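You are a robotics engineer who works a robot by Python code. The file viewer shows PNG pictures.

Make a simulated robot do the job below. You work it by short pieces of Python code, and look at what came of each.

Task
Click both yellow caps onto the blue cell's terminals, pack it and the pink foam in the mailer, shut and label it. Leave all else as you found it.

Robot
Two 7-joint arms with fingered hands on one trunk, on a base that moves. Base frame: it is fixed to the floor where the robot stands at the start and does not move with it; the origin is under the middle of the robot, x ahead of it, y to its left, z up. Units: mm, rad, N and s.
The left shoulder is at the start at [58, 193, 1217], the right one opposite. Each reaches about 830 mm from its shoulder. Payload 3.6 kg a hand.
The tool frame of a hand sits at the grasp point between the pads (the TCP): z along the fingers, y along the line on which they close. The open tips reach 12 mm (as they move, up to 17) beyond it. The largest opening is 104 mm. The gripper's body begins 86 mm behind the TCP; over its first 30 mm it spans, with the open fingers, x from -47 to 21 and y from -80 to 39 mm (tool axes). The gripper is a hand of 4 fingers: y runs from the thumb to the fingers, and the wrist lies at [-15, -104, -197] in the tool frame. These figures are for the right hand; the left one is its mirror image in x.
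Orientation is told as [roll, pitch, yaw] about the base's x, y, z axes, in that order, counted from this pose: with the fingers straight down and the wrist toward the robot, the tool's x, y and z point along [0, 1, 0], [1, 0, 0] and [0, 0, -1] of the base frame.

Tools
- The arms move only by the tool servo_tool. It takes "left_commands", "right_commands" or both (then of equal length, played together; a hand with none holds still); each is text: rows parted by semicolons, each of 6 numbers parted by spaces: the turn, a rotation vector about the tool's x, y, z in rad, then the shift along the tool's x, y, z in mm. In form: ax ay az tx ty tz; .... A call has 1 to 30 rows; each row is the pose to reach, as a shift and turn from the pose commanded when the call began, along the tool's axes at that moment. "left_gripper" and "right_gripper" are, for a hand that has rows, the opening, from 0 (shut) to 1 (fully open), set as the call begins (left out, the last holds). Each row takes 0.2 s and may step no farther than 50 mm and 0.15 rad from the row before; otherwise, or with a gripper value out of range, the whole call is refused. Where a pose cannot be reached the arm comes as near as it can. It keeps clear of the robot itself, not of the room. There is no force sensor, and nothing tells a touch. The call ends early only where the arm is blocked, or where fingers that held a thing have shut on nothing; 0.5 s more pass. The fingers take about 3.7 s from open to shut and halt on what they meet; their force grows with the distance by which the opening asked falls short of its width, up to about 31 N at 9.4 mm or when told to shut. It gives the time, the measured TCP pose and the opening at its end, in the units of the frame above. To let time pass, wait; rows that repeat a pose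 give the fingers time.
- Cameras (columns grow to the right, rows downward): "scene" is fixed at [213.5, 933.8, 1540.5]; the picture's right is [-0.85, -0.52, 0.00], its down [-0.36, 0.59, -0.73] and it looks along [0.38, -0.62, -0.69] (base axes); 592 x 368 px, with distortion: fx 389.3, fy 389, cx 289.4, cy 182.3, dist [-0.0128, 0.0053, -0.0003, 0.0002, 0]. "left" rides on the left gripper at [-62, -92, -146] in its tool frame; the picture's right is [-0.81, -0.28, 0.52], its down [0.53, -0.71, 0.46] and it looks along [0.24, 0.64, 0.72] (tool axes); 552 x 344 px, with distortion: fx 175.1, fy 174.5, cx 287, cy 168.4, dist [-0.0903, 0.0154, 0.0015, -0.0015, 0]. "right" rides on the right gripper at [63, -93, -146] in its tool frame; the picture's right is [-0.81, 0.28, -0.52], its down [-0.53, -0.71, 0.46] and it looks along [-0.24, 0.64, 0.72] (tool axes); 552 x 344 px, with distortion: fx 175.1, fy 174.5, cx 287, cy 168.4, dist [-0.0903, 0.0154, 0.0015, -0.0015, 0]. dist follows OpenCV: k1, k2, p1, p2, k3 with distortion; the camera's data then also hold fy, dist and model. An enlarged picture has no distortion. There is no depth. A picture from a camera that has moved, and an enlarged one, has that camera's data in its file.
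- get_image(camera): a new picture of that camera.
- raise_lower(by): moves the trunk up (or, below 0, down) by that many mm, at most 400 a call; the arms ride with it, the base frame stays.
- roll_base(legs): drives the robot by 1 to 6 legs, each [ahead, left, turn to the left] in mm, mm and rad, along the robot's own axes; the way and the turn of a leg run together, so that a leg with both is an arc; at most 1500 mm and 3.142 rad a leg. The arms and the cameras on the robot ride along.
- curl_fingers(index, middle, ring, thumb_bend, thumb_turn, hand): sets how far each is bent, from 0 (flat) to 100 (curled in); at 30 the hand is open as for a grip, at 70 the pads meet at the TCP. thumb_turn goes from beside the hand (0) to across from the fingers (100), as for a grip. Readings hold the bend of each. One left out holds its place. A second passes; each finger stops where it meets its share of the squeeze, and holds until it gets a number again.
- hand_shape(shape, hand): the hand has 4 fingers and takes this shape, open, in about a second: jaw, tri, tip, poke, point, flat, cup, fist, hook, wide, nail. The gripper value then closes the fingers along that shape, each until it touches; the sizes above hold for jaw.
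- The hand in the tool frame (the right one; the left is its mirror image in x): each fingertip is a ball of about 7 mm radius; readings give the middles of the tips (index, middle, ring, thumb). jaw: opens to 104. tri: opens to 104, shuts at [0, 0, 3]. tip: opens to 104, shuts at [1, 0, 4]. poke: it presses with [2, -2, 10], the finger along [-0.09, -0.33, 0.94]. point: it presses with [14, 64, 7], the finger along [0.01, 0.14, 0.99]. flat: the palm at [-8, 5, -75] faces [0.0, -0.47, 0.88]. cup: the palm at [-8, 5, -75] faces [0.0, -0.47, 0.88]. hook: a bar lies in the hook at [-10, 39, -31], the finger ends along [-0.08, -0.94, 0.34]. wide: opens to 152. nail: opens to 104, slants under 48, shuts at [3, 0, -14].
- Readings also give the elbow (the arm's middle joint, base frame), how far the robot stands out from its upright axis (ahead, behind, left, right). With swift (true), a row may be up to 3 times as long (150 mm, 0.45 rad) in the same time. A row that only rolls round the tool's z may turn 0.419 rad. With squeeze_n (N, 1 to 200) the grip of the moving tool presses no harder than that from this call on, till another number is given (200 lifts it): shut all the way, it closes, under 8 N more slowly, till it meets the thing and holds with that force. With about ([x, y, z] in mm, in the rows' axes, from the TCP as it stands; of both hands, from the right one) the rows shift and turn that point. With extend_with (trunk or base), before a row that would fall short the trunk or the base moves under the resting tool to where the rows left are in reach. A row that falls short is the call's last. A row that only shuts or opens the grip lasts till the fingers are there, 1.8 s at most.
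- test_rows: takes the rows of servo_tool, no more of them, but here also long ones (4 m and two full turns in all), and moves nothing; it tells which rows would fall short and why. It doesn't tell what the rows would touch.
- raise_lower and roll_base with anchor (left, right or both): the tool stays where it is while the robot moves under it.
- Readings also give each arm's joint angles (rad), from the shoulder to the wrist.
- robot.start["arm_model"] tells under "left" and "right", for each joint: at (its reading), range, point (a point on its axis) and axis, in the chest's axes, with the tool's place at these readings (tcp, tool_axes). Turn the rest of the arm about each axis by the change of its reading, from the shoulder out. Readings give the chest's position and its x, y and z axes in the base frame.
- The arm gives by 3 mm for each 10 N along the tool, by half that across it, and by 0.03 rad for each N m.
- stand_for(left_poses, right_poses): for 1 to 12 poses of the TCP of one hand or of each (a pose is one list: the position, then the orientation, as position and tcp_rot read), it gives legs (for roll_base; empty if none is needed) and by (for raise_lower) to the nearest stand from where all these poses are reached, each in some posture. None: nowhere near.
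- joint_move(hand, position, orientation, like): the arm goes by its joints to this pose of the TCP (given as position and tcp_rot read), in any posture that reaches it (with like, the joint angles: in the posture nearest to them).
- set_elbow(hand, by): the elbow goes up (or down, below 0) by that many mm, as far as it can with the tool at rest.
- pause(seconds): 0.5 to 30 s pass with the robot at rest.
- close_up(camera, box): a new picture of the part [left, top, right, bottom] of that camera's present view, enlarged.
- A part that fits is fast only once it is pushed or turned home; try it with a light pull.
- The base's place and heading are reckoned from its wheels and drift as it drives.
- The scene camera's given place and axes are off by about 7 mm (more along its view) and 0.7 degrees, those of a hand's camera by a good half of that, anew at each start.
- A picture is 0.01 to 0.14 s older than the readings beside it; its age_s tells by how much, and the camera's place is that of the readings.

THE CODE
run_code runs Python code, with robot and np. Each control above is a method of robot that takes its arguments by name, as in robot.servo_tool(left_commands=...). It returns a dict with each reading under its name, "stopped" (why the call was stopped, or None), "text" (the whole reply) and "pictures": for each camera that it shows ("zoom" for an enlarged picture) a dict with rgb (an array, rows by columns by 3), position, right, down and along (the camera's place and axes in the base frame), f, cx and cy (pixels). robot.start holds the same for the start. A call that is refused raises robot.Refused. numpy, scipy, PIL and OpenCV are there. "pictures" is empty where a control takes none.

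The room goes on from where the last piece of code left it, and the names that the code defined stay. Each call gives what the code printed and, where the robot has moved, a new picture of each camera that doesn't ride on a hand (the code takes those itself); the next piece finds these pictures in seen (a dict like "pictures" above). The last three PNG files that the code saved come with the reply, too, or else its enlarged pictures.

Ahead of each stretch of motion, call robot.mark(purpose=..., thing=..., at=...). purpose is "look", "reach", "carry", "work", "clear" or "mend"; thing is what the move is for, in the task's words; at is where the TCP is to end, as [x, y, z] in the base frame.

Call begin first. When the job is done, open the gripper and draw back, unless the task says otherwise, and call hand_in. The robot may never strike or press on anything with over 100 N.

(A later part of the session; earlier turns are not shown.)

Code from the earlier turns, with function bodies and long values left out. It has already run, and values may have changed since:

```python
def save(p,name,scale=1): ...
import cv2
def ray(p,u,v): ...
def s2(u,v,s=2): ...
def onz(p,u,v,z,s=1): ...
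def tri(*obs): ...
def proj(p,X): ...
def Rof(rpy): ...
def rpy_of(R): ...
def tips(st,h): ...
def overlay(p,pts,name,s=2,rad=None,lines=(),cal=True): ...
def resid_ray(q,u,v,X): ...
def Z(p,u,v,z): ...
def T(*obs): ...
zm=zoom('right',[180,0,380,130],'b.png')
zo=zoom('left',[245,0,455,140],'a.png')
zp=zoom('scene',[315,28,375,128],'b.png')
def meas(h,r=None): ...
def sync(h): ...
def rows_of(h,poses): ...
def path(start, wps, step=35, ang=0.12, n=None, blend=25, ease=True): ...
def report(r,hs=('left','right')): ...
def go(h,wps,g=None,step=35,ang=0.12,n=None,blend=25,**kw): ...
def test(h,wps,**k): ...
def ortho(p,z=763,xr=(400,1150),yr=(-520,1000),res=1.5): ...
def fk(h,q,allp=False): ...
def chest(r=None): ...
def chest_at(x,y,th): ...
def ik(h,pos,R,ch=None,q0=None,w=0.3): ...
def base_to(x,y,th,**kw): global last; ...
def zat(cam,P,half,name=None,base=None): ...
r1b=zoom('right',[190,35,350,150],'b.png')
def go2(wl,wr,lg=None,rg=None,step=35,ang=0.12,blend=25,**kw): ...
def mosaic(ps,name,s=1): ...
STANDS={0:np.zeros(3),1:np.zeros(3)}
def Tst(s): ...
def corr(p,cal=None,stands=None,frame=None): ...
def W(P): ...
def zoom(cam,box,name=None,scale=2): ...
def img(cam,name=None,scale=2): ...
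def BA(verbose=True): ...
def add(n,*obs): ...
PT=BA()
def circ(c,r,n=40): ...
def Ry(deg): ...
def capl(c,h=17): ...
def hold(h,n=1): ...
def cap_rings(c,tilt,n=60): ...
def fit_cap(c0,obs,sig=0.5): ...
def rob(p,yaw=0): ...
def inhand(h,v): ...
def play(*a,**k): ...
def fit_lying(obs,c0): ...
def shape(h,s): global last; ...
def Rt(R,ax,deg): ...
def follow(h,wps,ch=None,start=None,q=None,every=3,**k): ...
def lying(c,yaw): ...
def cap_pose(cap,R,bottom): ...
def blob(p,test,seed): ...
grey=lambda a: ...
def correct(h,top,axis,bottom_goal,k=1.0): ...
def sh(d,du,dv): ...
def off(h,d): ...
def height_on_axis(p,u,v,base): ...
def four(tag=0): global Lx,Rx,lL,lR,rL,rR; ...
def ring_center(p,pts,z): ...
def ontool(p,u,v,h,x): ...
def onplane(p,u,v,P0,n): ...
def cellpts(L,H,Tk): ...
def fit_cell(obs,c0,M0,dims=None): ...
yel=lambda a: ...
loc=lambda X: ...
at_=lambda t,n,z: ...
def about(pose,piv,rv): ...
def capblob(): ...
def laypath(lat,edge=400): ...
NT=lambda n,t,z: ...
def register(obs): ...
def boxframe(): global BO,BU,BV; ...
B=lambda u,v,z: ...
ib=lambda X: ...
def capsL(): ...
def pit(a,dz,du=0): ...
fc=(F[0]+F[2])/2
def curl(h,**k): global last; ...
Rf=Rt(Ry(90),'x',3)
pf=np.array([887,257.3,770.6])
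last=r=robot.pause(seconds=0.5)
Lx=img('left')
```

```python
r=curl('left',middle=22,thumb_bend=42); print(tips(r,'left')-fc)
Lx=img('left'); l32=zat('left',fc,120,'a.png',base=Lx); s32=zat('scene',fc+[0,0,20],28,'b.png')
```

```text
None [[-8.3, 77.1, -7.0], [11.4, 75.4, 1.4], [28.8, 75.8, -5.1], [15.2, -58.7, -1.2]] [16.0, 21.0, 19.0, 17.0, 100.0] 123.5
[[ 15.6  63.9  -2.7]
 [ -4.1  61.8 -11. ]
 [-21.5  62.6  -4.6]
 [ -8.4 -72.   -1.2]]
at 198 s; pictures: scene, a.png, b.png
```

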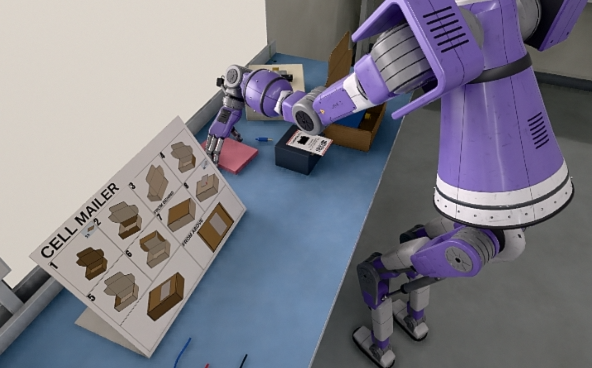

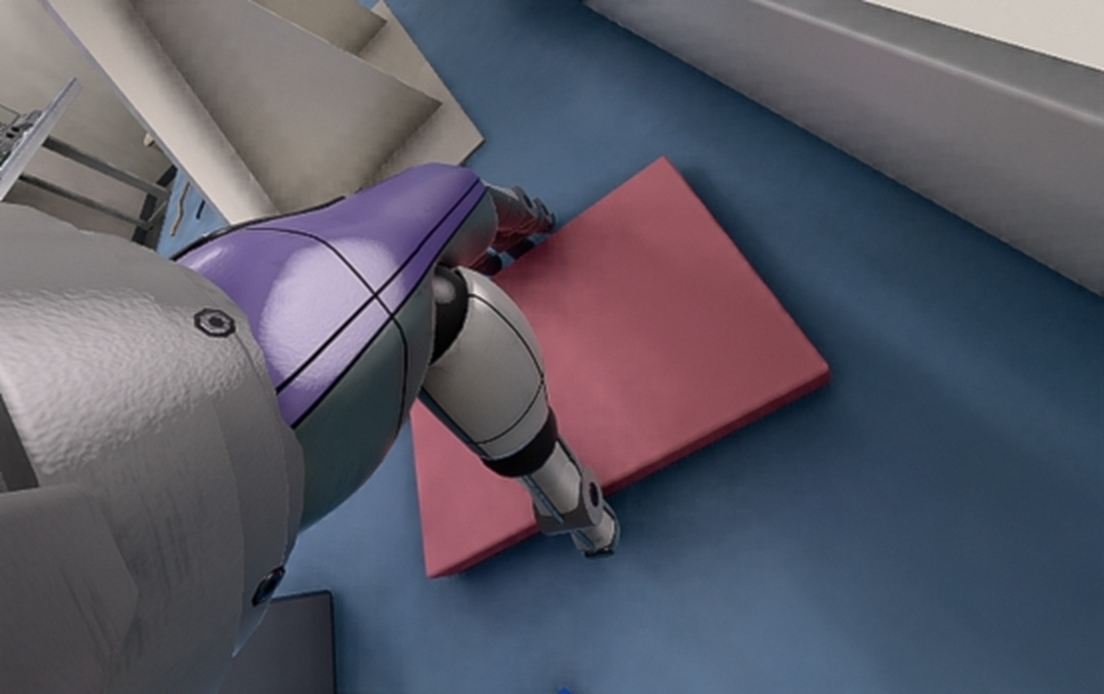

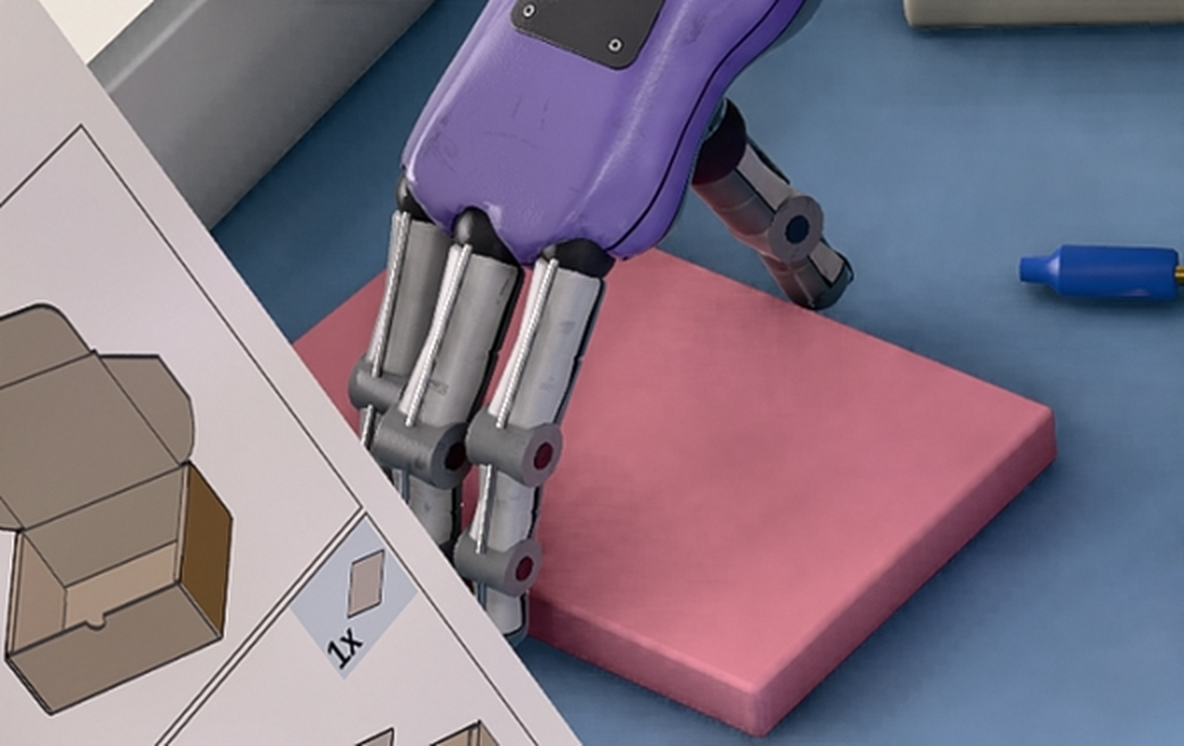

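```python
r=curl('left',thumb_bend=40,thumb_turn=86); print(tips(r,'left')-fc)
Lx=img('left'); l32=zat('left',fc,120,'a.png',base=Lx); s32=zat('scene',fc+[0,0,20],28,'b.png')
```

```text
None [[-8.2, 76.7, -6.8], [10.8, 73.2, 0.5], [28.8, 75.8, -5.1], [2.8, -60.9, -0.3]] [16.0, 22.0, 19.0, 12.0, 100.0] 123.7
[[ 15.5  63.4  -2.8]
 [ -3.5  59.6 -10. ]
 [-21.5  62.6  -4.6]
 [  4.  -74.3  -1.9]]
at 199 s; pictures: scene, a.png, b.png
```

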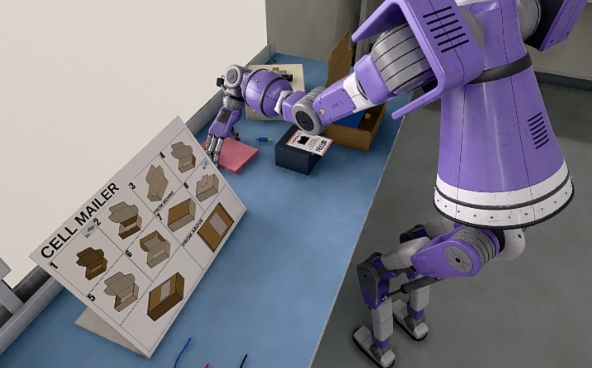

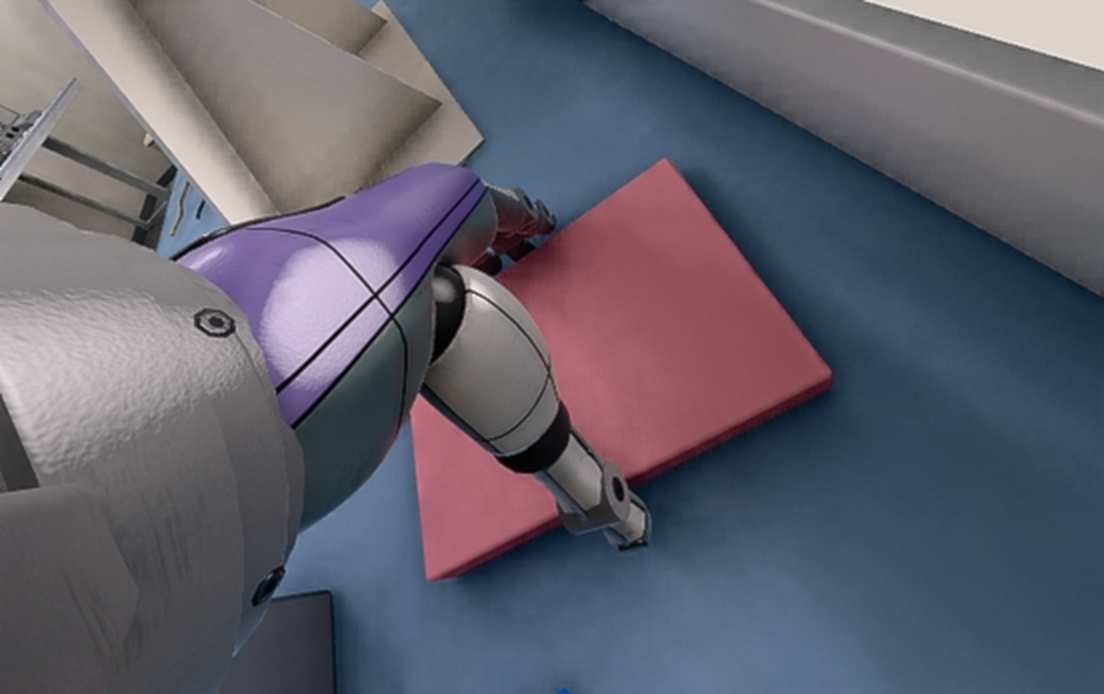

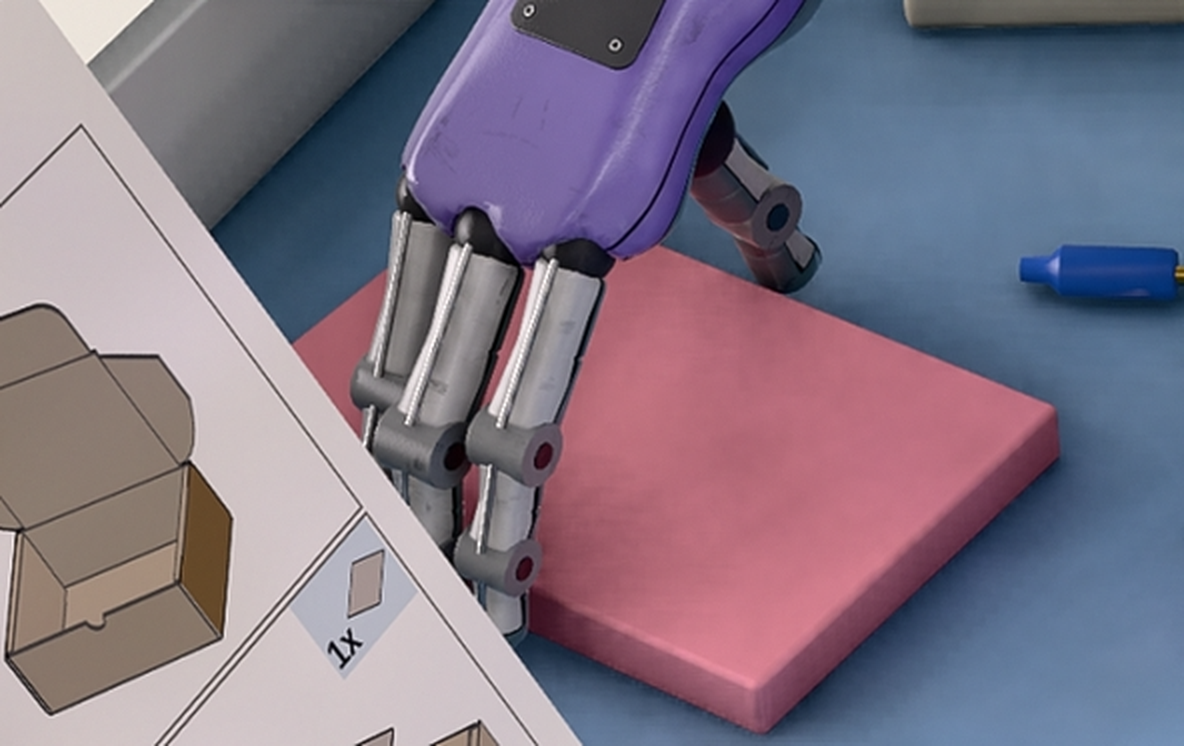

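```python
Rf=Rt(Ry(90),'x',-2); pf=np.array([884,258.5,771.0])
r=play(left=[(pf+[0,0,2],Rt(Ry(90),'x',-1)),(pf+[0,0,1],Rf),(pf,Rf),(pf,Rf)],lg=0.70,squeeze_n=8)
print(r['left_fingertips'],r['left_bend']); print(tips(r,'left')-fc)
Lx=img('left'); l32=zat('left',fc,120,'a.png',base=Lx); s32=zat('scene',fc+[0,0,20],28,'b.png')
```

```text
t 200.4 stopped: None
left [885.3 257.4 775.3] [-0.004, -0.03, 1.571] err [ 1.3 -1.1  4.3] rot err [-0.005, -0.004, 0.0] gap 108.7 wide
[[-6.3, 64.1, -0.2], [10.8, 61.6, 2.9], [27.3, 61.8, -1.2], [-0.1, -63.9, -1.3]] [26.0, 28.0, 29.0, 38.0, 97.0]
[[ 12.7  50.8   0.4]
 [ -4.4  48.4  -2.8]
 [-20.9  48.5   1.2]
 [  6.5 -77.2  -2.3]]
at 200 s; pictures: scene, a.png, b.png
```

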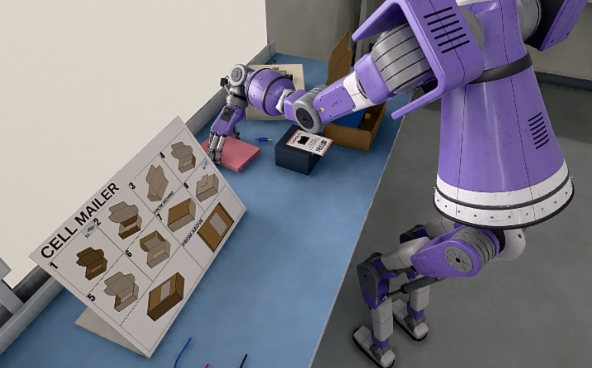

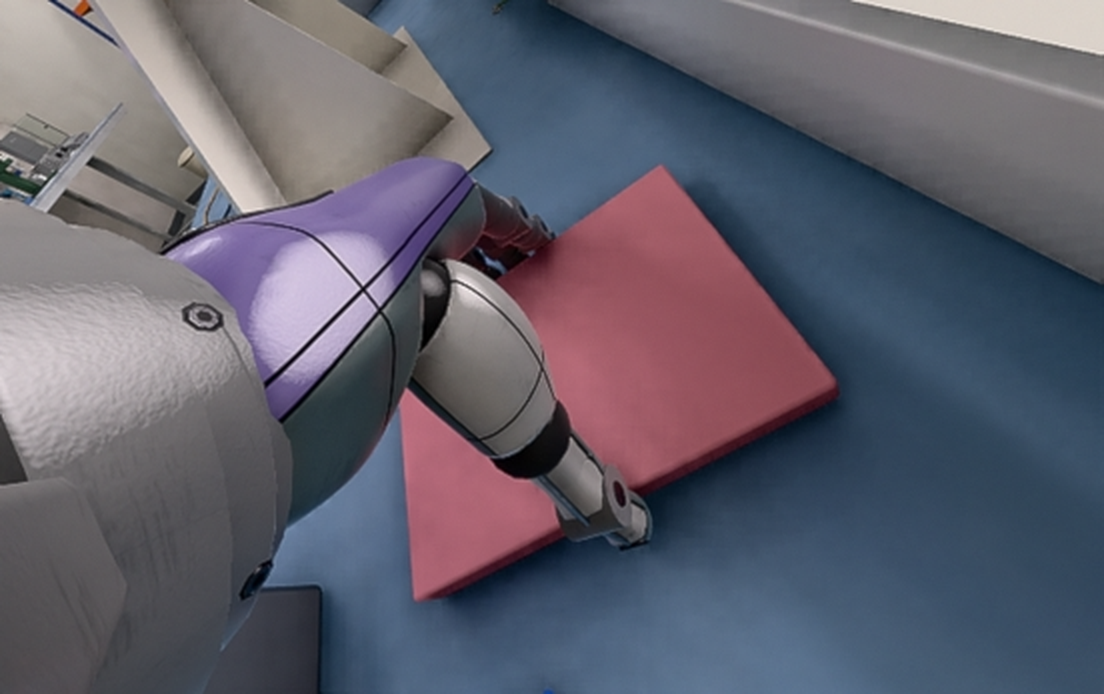

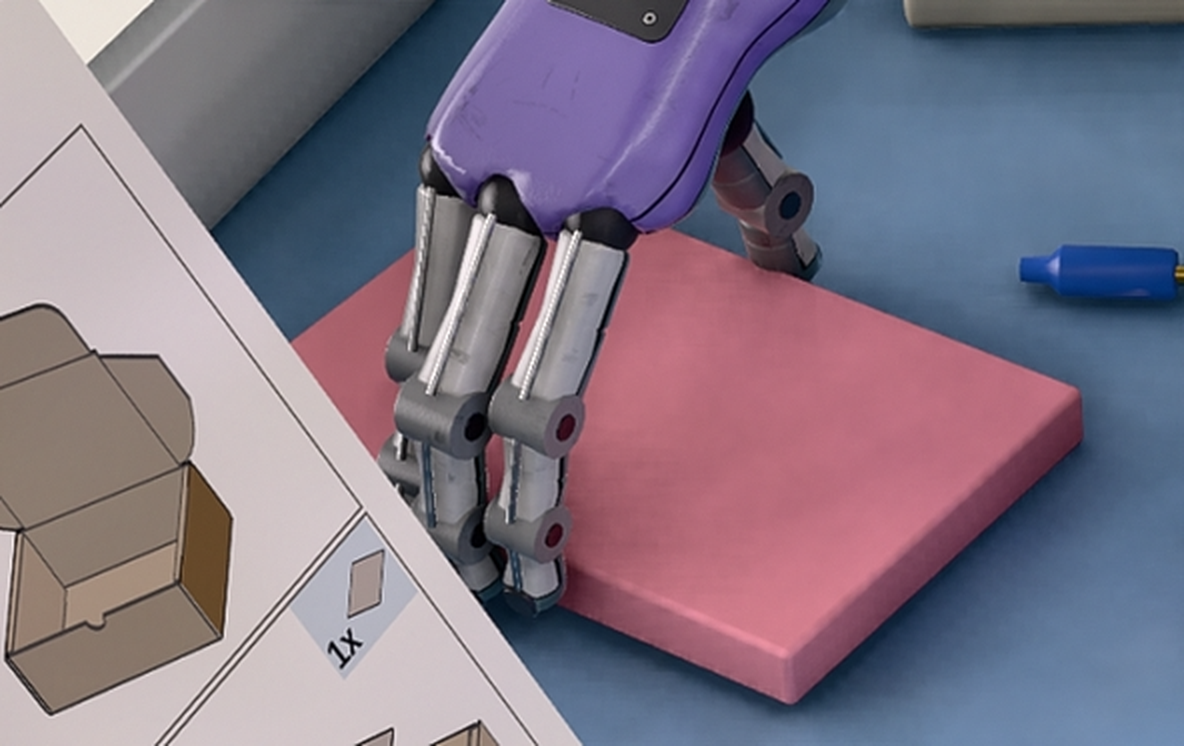

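```python
r=play(left=[(pf+[0,0,z],Rf) for z in (-0.3,-1.2,-2)],lg=0.77); print(tips(r,'left')-fc)
dz=770.6-tips(r,'left')[[1,3],2].min(); print(dz)
if abs(dz)>1: r=play(left=[off('left',[0,0,dz])]); print(tips(r,'left')-fc)
r=play(left=hold('left',2),lg=0.66,squeeze_n=8); print(r['left_fingertips'],tips(r,'left')-fc)
def pinkL():
    p=zoom('left',[220,70,460,300]); a=p['rgb'].astype(int); m_=(a[...,0]>a[...,1]+30)&(a[...,0]>a[...,2]+20)&(a[...,2]>a[...,1]-5)
    n,lab,stats,cen=cv2.connectedComponentsWithStats(m_.astype(np.uint8)); ks=1+np.argsort(-stats[1:,4])[:2]; return [stats[k,:4].tolist() for k in ks],p
print(pinkL()[0])
robot.mark(purpose='carry',thing='pink foam',at=[600,-72,840])
r=play(left=[off('left',[0,0,z]) for z in (3,8,13)]); print(r['left_fingertips'],pinkL()[0])
last=r=robot.pause(seconds=1.0); o,l33=pinkL(); print(r['left_fingertips'],o); save(l33,'a.png',2); s33=zat('scene',fc+[0,0,20],28,'b.png')
```

```text
t 202.1 stopped: None
left [883.7 258.6 770.3] [0.0, -0.034, 1.571] err [-0.3  0.1  1.3] rot err [-0.001, -0.0, 0.0] gap 114.5 wide
[[ 10.9  55.   -4.2]
 [ -5.8  55.   -3.9]
 [-23.6  54.9  -0.6]
 [  5.  -79.1  -7.5]]
1.0784280471830243
t 202.6 stopped: None
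left [884.  259.1 771.7] [0.0, -0.034, 1.571] err [0.  0.6 1.6] rot err [-0.001, -0.0, 0.0] gap 114.5 wide
[[ 11.5  54.8  -1.9]
 [ -5.5  55.5  -2.5]
 [-23.3  55.4   0.8]
 [  5.3 -78.6  -6.1]]
t 204.0 stopped: None
left [883.8 257.8 772.1] [-0.002, -0.033, 1.567] err [-0.2 -0.7  2. ] rot err [-0.002, -0.002, -0.004] gap 107.9 wide
[[-5.8, 61.6, 1.4], [11.5, 60.8, 3.3], [27.9, 59.6, -1.0], [0.0, -66.5, -1.2]] [[ 10.9  48.7  -4.3]
 [ -6.4  48.   -6.2]
 [-22.8  46.8  -2. ]
 [  4.6 -79.4  -5.9]]
[[161, 99, 179, 173], [107, 214, 88, 115]]
t 205.0 stopped: None
left [883.8 258.3 784.4] [0.0, -0.034, 1.569] err [-0.2 -0.2  1.3] rot err [-0.001, 0.0, -0.002] gap 108.0 wide
[[-5.8, 61.6, 1.4], [10.4, 61.2, 2.2], [28.5, 61.4, -1.2], [0.0, -66.5, -1.2]] [[160, 100, 180, 171], [106, 214, 89, 115]]
[[-5.8, 61.6, 1.4], [10.4, 61.2, 2.2], [28.5, 61.4, -1.2], [0.3, -65.6, -0.6]] [[160, 100, 179, 171], [106, 214, 88, 114]]
at 206 s; pictures: scene, a.png, b.png
```

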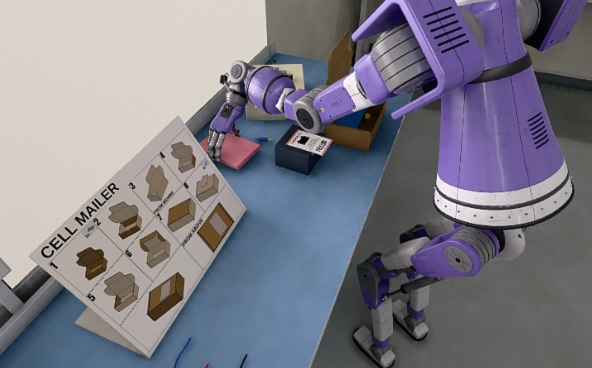

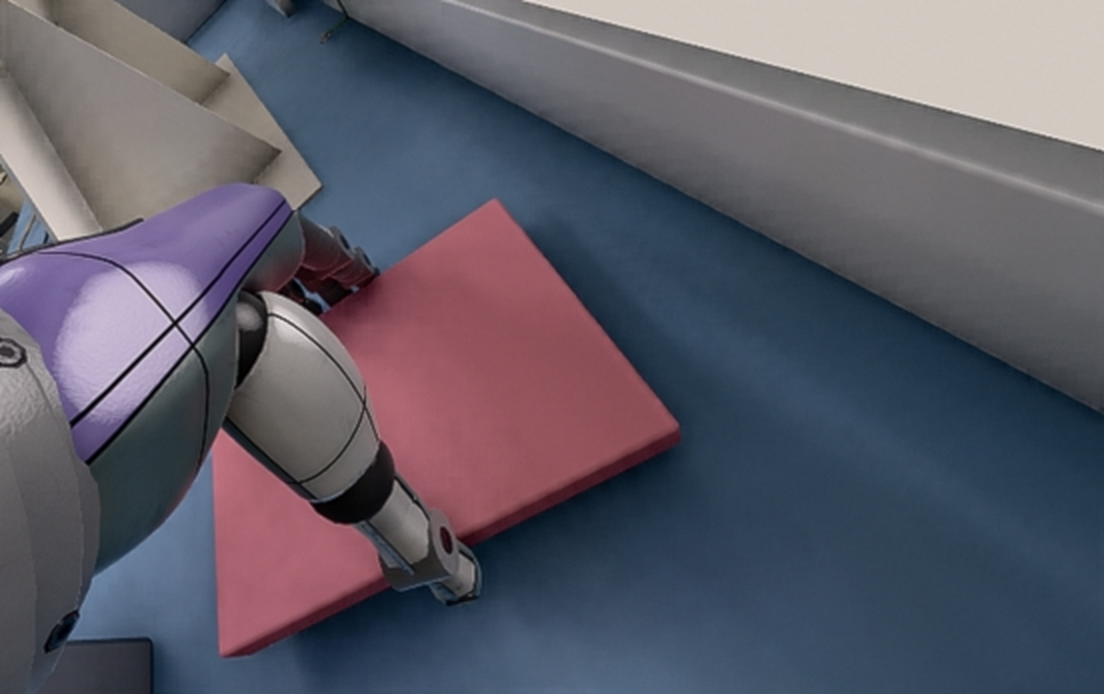

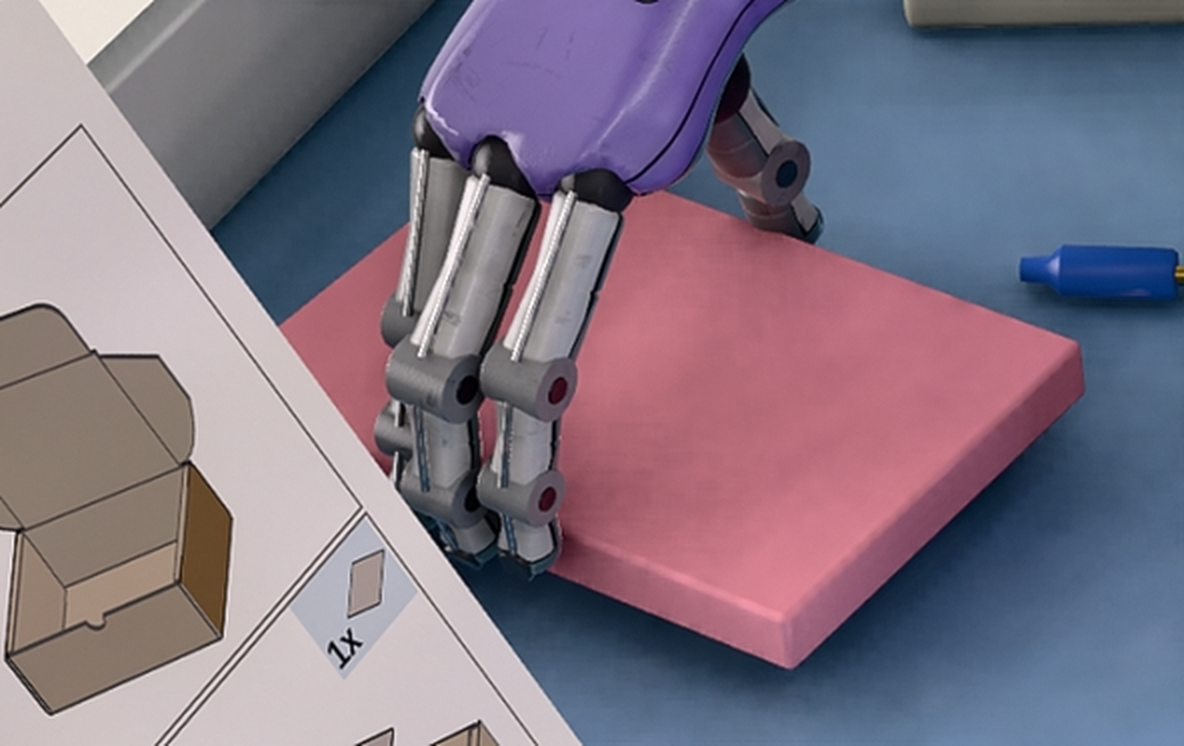

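```python
CUR=0; boxframe()
def lidpt(p,u,v): x=ib(onplane(p,u,v,B(-1.8,0,0),BU)); return (round(float(x[1]),1),round(float(x[2]-834),1))
print('R wing',[lidpt(r1b,u,v) for u,v in [(416,573),(450,594),(490,601),(530,603),(600,595),(697,570),(828,418),(660,128),(672,93),(654,68),(688,0)]])
print('R crease',[lidpt(r1b,u,v) for u,v in [(430,550),(520,370),(640,160)]],'hinge',[lidpt(r1b,u,v) for u,v in [(0,300),(200,432)]])
print('flap',[lidpt(zm,u,v) for u,v in [(850,266),(955,115),(966,80),(964,45),(937,0),(560,5),(700,135)]])
print('flap top',[lidpt(zp,u,v) for u,v in [(513,190),(570,110),(632,30),(648,40),(500,225)]])
print('L wing',[lidpt(zo,u,v) for u,v in [(397,648),(370,666),(320,671),(260,667),(205,653),(119,549),(226,349),(215,322),(226,307),(135,150),(112,90),(106,35)]])
print('L crease',[lidpt(zo,u,v) for u,v in [(240,380),(310,505),(385,630)]])
CUR=5; boxframe()
```

```text
R wing [(-103.4, 3.4), (-114.6, 4.1), (-125.2, 11.0), (-134.8, 19.4), (-149.0, 37.0), (-164.8, 63.0), (-164.3, 116.2), (-104.1, 138.6), (-103.0, 144.5), (-98.2, 145.7), (-98.1, 157.2)]
R crease [(-103.8, 14.2), (-102.4, 78.6), (-103.7, 131.9)] hinge [(20.6, 0.5), (-35.8, 1.5)]
flap [(-97.4, 145.7), (-94.9, 194.8), (-90.9, 202.3), (-83.7, 207.2), (-68.8, 209.3), (31.6, 144.3), (-26.6, 144.1)]
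flap top [(79.9, 209.8), (12.0, 211.9), (-69.3, 211.0), (-96.7, 196.1), (93.2, 202.2)]
L wing [(104.7, 1.8), (118.0, 3.9), (135.8, 20.3), (153.2, 42.5), (165.2, 64.6), (163.1, 116.2), (103.5, 137.6), (102.4, 144.8), (97.8, 145.5), (98.5, 184.3), (96.5, 194.8), (92.0, 201.8)]
L crease [(104.5, 128.5), (105.5, 81.5), (105.2, 14.2)]
at 206 s; pictures: none, as the robot has not moved
```

```python
r=go('left',[([870,258,880],Rf)],step=28); print(pinkL()[0],r['left_elbow'])
r=base_to(181,-140,np.radians(9)); print(pinkL()[0],r['left_elbow'],r['right_elbow'])
STANDS[6]=STANDS[5].copy(); CUR=6
Lx=img('left','a.png'); L34=Lx; Rx=img('right','b.png'); R34=Rx
```

```text
t 207.5 stopped: None
left [870.5 257.7 882. ] [0.0, -0.034, 1.566] err [ 0.5 -0.3  2. ] rot err [-0.001, 0.0, -0.005] gap 108.5 wide
[[160, 100, 180, 172], [106, 215, 88, 114]] [584.2, 214.1, 996.8]
[np.float64(-38.686919591967126), np.float64(-291.52571162887455), np.float64(0.5390796326794897)] [182.5, -144.2, 0.16]
t 210.8 stopped: None
left [650.3 276.2 880.2] [0.0, -0.034, 2.113] err [0. 0. 0.] rot err [0.0, 0.0, 0.0] gap 107.8 wide
right [ 614.7 -440.1  871.3] [0.0, -0.108, 0.306] err [0. 0. 0.] rot err [0.0, 0.0, 0.0] gap 49.7 wide
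[[150, 100, 192, 173], [106, 214, 91, 133]] [426.9, 94.6, 996.0] [338.8, -625.5, 1259.4]
at 211 s; pictures: scene, a.png, b.png
```

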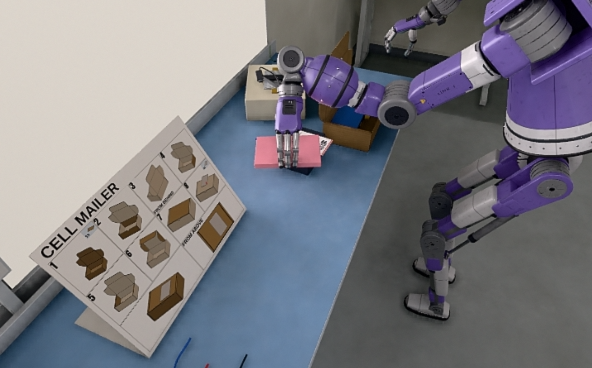

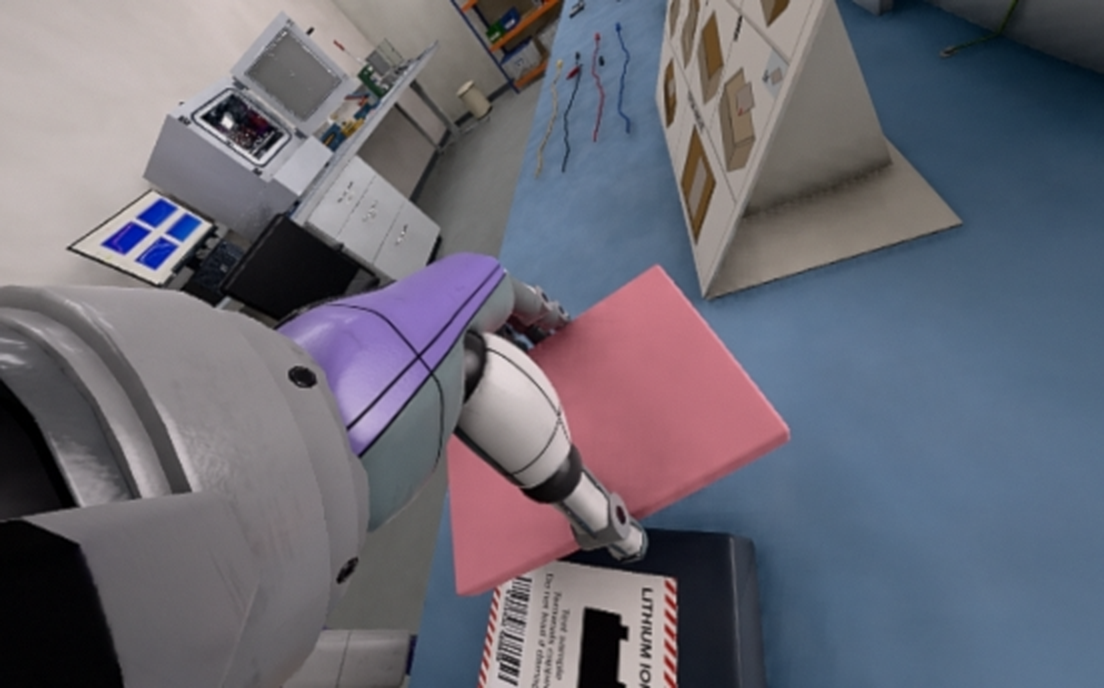

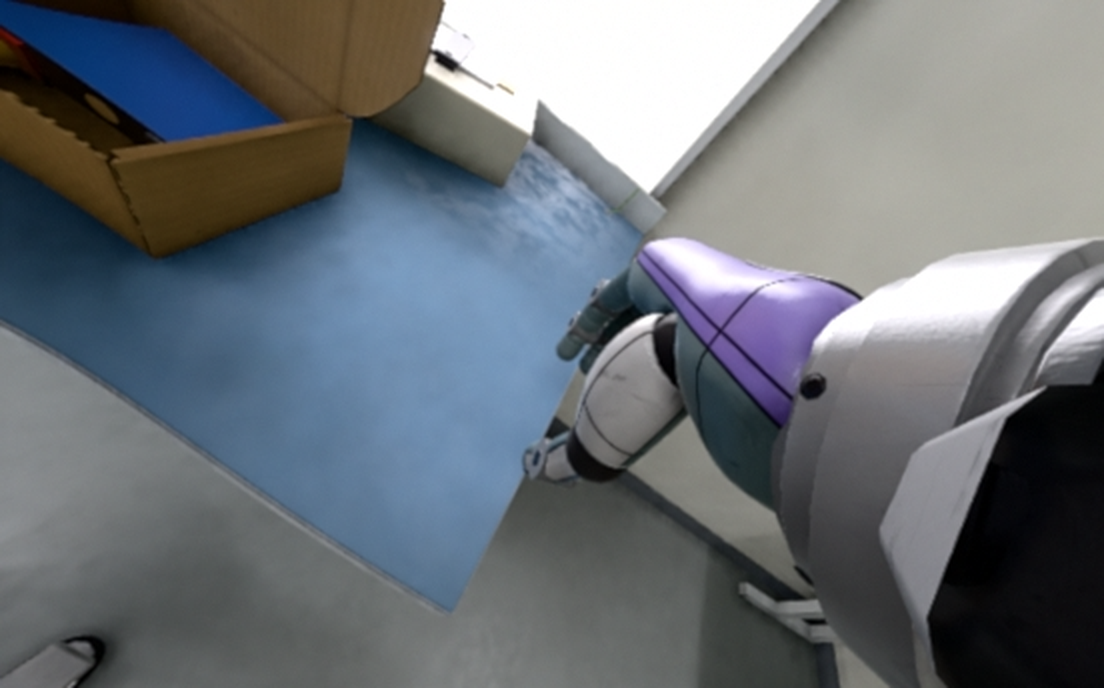

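```python
S40=img('scene','a.png'); L40=img('left','b.png'); R40=img('right','c.png')
print(last['text'])
```

```text
clock: 210.8
left_position: [650.3, 276.2, 880.2]
left_tcp_rot: [0.0, -0.034, 2.113]
left_finger_gap: 107.8
left_shape: wide
left_bend: [27.0, 29.0, 30.0, 37.0, 97.0]
left_fingertips: [[-5.8, 61.6, 1.4], [11.2, 60.5, 3.1], [27.4, 60.2, 0.8], [0.6, -66.3, -0.9]]
left_joint angles: [1.1, -0.017, 0.147, 1.267, -0.855, -2.005, 1.501]
left_elbow: [426.9, 94.6, 996.0]
right_position: [614.7, -440.1, 871.3]
right_tcp_rot: [0.0, -0.108, 0.306]
right_finger_gap: 49.7
right_shape: wide
right_bend: [51.0, 51.0, 51.0, 50.0, 100.0]
right_fingertips: [[5.3, 32.5, 4.0], [-10.9, 32.0, 4.4], [-27.8, 32.5, -0.3], [0.4, -34.1, 3.0]]
right_joint angles: [0.459, 1.759, -0.827, 2.192, 0.056, -0.38, 1.543]
right_elbow: [338.8, -625.5, 1259.4]
trunk travel left (down, up): [-448.0, 88.0]
robot x, y, heading: [182.5, -144.2, 0.16]
stands out: [647.0, 260.0, 409.0, 571.0]
chest position: [223.5, -136.0, 1226.8]
chest axes: [[0.9051, 0.1472, -0.3989], [-0.1607, 0.987, -0.0003], [0.3937, 0.0643, 0.917]]
at 211 s; pictures: a.png, b.png, c.png
```

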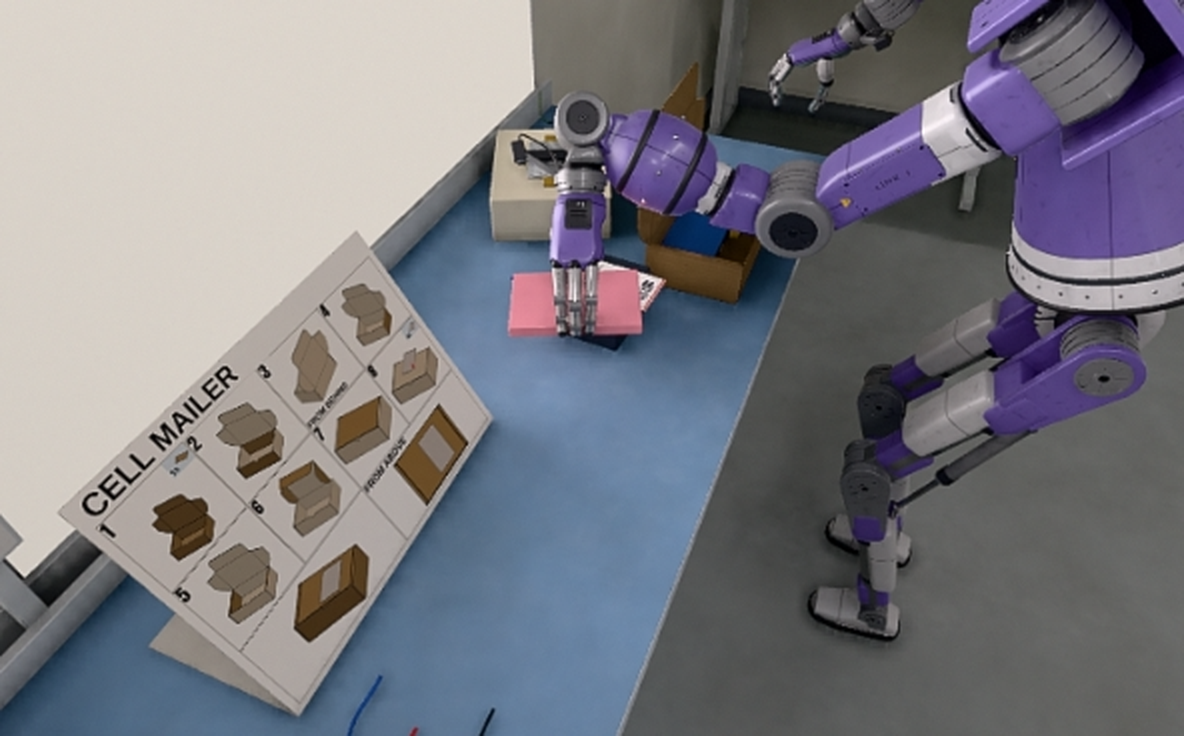

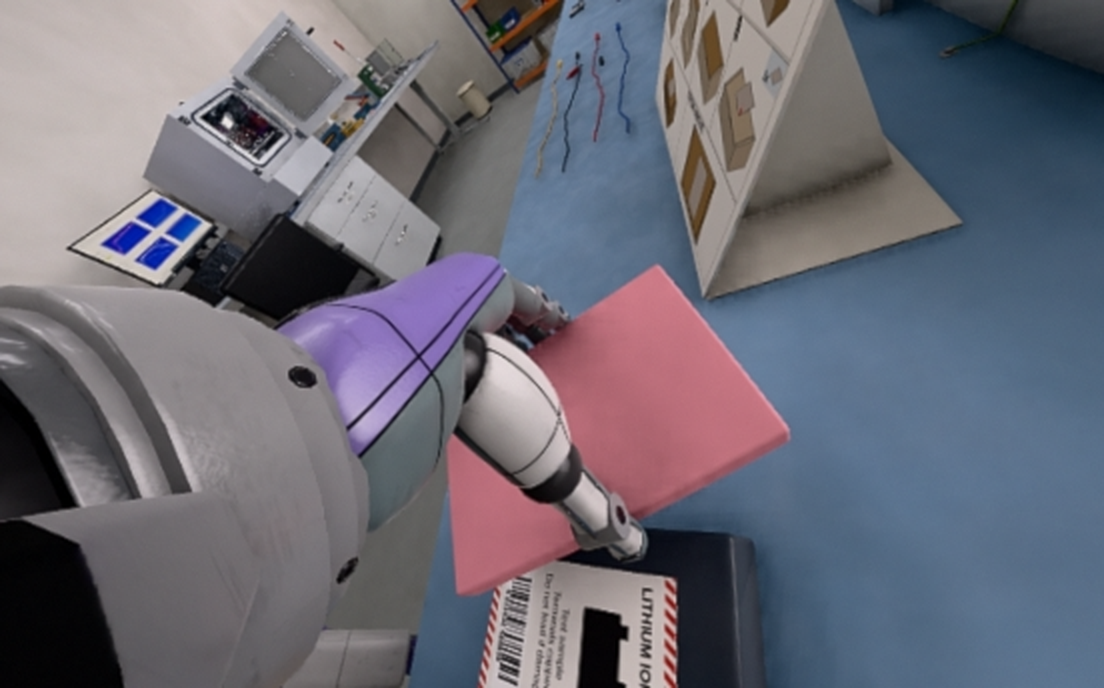

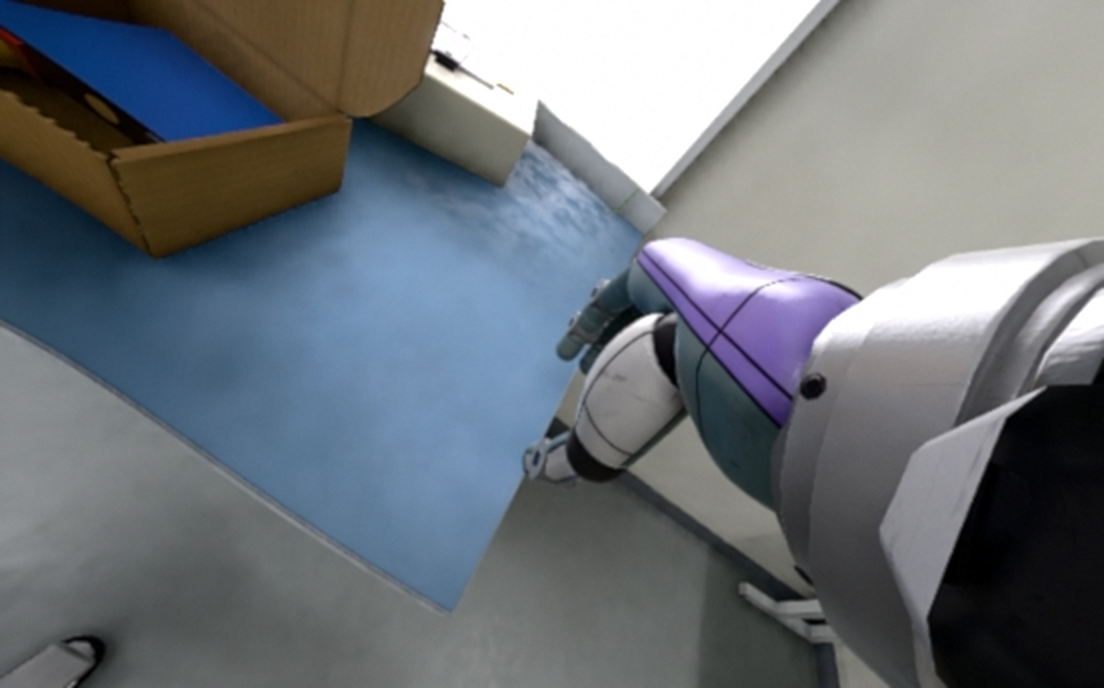

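```python
Rz40=zoom('right',[0,0,220,137],'a.png'); Lz40=zoom('left',[220,244,380,344],'b.png'); Sz40=zoom('scene',[290,85,410,160],'c.png')
```

```text
at 211 s; pictures: a.png, b.png, c.png
```

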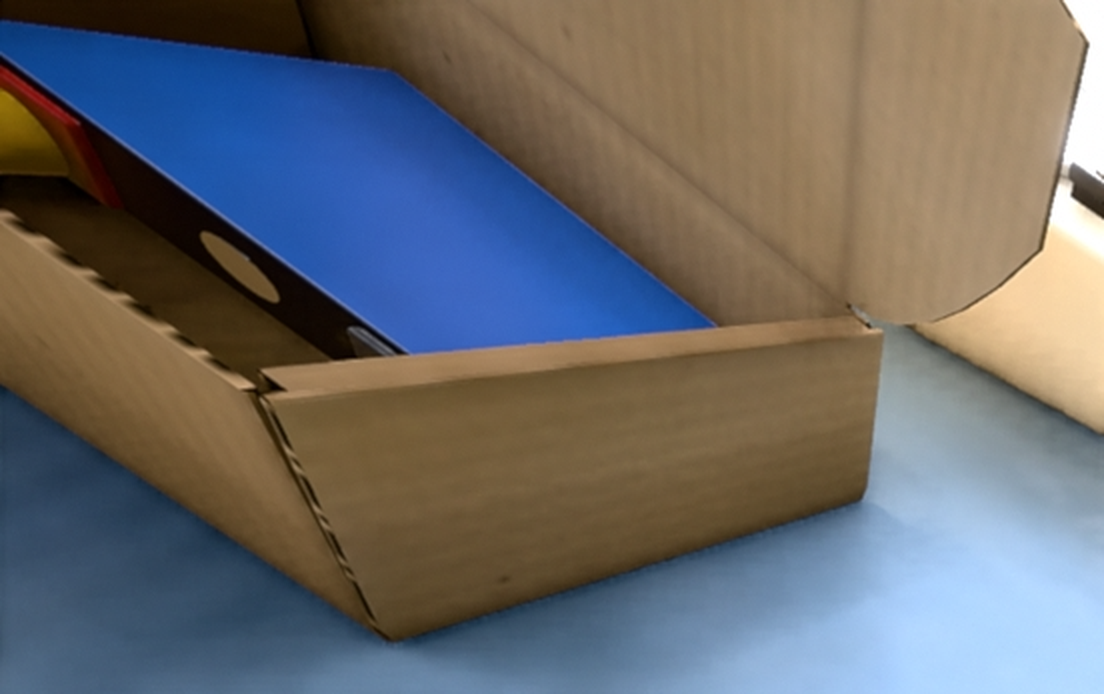

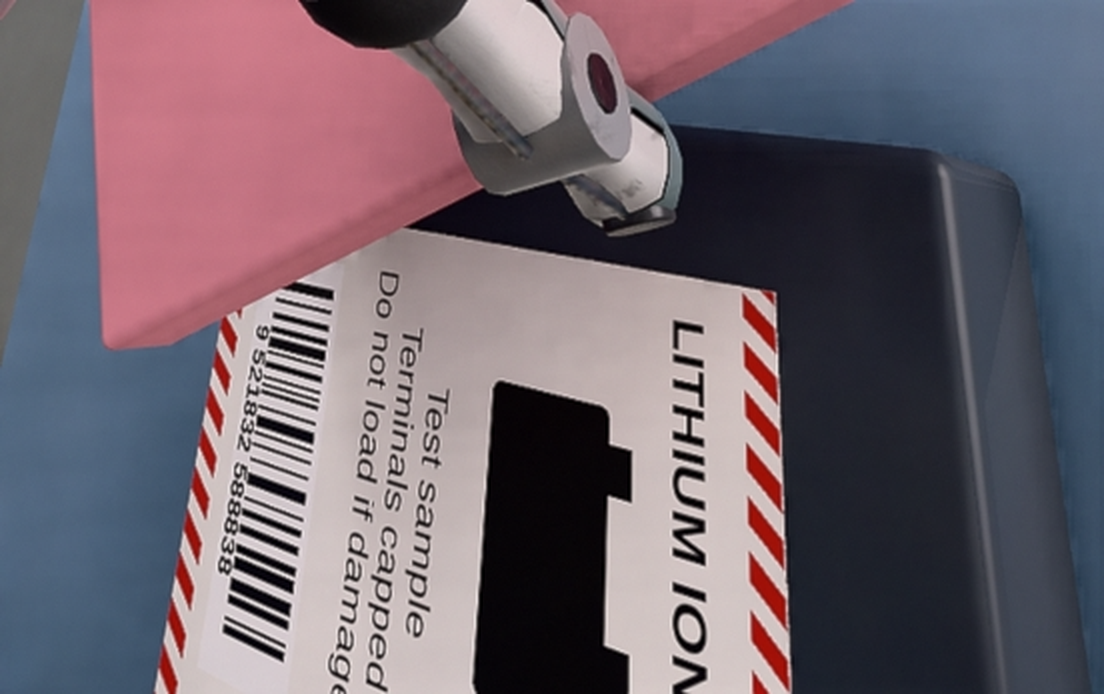

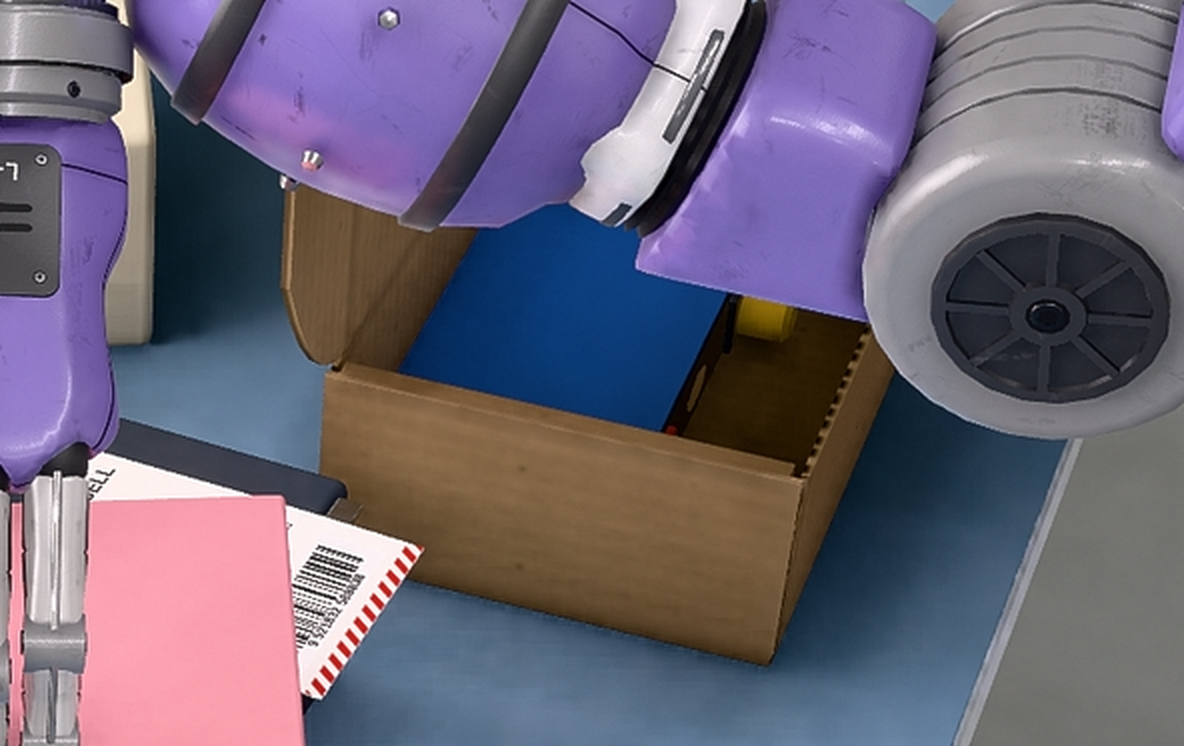

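```python
np.set_printoptions(precision=1,suppress=True)
print('right cam', Z(Rz40,262,394,834),Z(Rz40,393,641,762),Z(Rz40,884,332,834),Z(Rz40,863,498,762))
print('LabBL now',Z(Lz40,777,293,836.4),'pred',W(PT['LabBL']))
sc=lambda u,v,z:onz(corr(Sz40,frame=0),u,v,z,2)
print('scene world: FLt',sc(803,479,834),'FLb',sc(771,665,762),'BLt',sc(326,373,834),'LabFR',sc(424,547,835),'LabFL',sc(319,699,835))
print({k:PT[k] for k in ('FLt','FLb','BLt','FRt','BRt','LabFR','LabFL')})
print(STANDS[6].round(4).tolist())
```

```text
right cam [ 548.3 -194.9  834. ] [ 549.6 -196.   762. ] [ 697.5 -170.2  834. ] [ 696.1 -169.9  762. ]
LabBL now [694.4 205.1 836.4] pred [696.2 201.7 836.4]
scene world: FLt [502.5  20.4 834. ] FLb [502.8  20.7 762. ] BLt [651.1  44.8 834. ] LabFR [584.6 108.9 835. ] LabFL [578.5 185.8 835. ]
{'FLt': array([494.3,  22.1, 833.5]), 'FLb': array([495.2,  21.6, 763.2]), 'BLt': array([643.3,  43.4, 833.7]), 'FRt': array([ 527.6, -204.1,  834.4]), 'BRt': array([ 675.2, -182.1,  834.4]), 'LabFR': array([584.4, 109.2, 835. ]), 'LabFL': array([578.6, 185.5, 834.9])}
[-6.7661, -5.0277, -0.0123]
at 211 s; pictures: none, as the robot has not moved
```

```python
PT0=dict(PT)
a=np.radians(9.2); bu=np.array([np.cos(a),np.sin(a),0]); bv=np.array([-np.sin(a),np.cos(a),0])
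PT['FLt']=np.array([502.7,20.6,834]); PT['BLt']=PT['FLt']+150.2*bu; PT['FRt']=PT['FLt']-228*bv; PT['BRt']=PT['BLt']-228*bv
PT['FRb']=PT['FRt']-[0,0,72]; PT['BRb']=PT['BRt']-[0,0,72]; PT['FLb']=PT['FLt']-[0,0,72]
register([('FRt',Rz40,262,394),('FRb',Rz40,393,641),('BRt',Rz40,884,332),('BRb',Rz40,863,498),('LabBL',Lz40,777,293)])
boxframe(); print(BO,np.degrees(np.arctan2(BU[1],BU[0])))
BY=np.degrees(np.arctan2(BU[1],BU[0]))
rim=[B(0,114,834),B(-150,114,834),B(-150,-114,834),B(0,-114,834),B(0,114,834)]
overlay(Rz40,[B(0,-102.5,834)],'a.png',lines=[rim,[B(0,-102.5,834),B(0,-102.5,978)],[B(0,-102.5-d,834+s) for d,s in [(0,3),(11,4),(22,11),(32,19),(46,37),(62,63),(62,116),(0,138)]]])
print('cell corners',ib(Z(Rz40,395,70,790)))
print(ib(meas('left')[0]),ib(meas('right')[0]))
zoom('scene',[25,110,255,365],'b.png');
```

```text
stand [-6.3356, -8.1902, -0.017] res [1.2 0.8 0.9 0.5 0.5]
[676.5 -57.6   0. ] 10.176661326133432
cell corners [ -1.9  74.2 790. ]
[ 33.2 333.2 880.2] [-128.4 -365.6  871.3]
at 211 s; pictures: a.png, b.png
```

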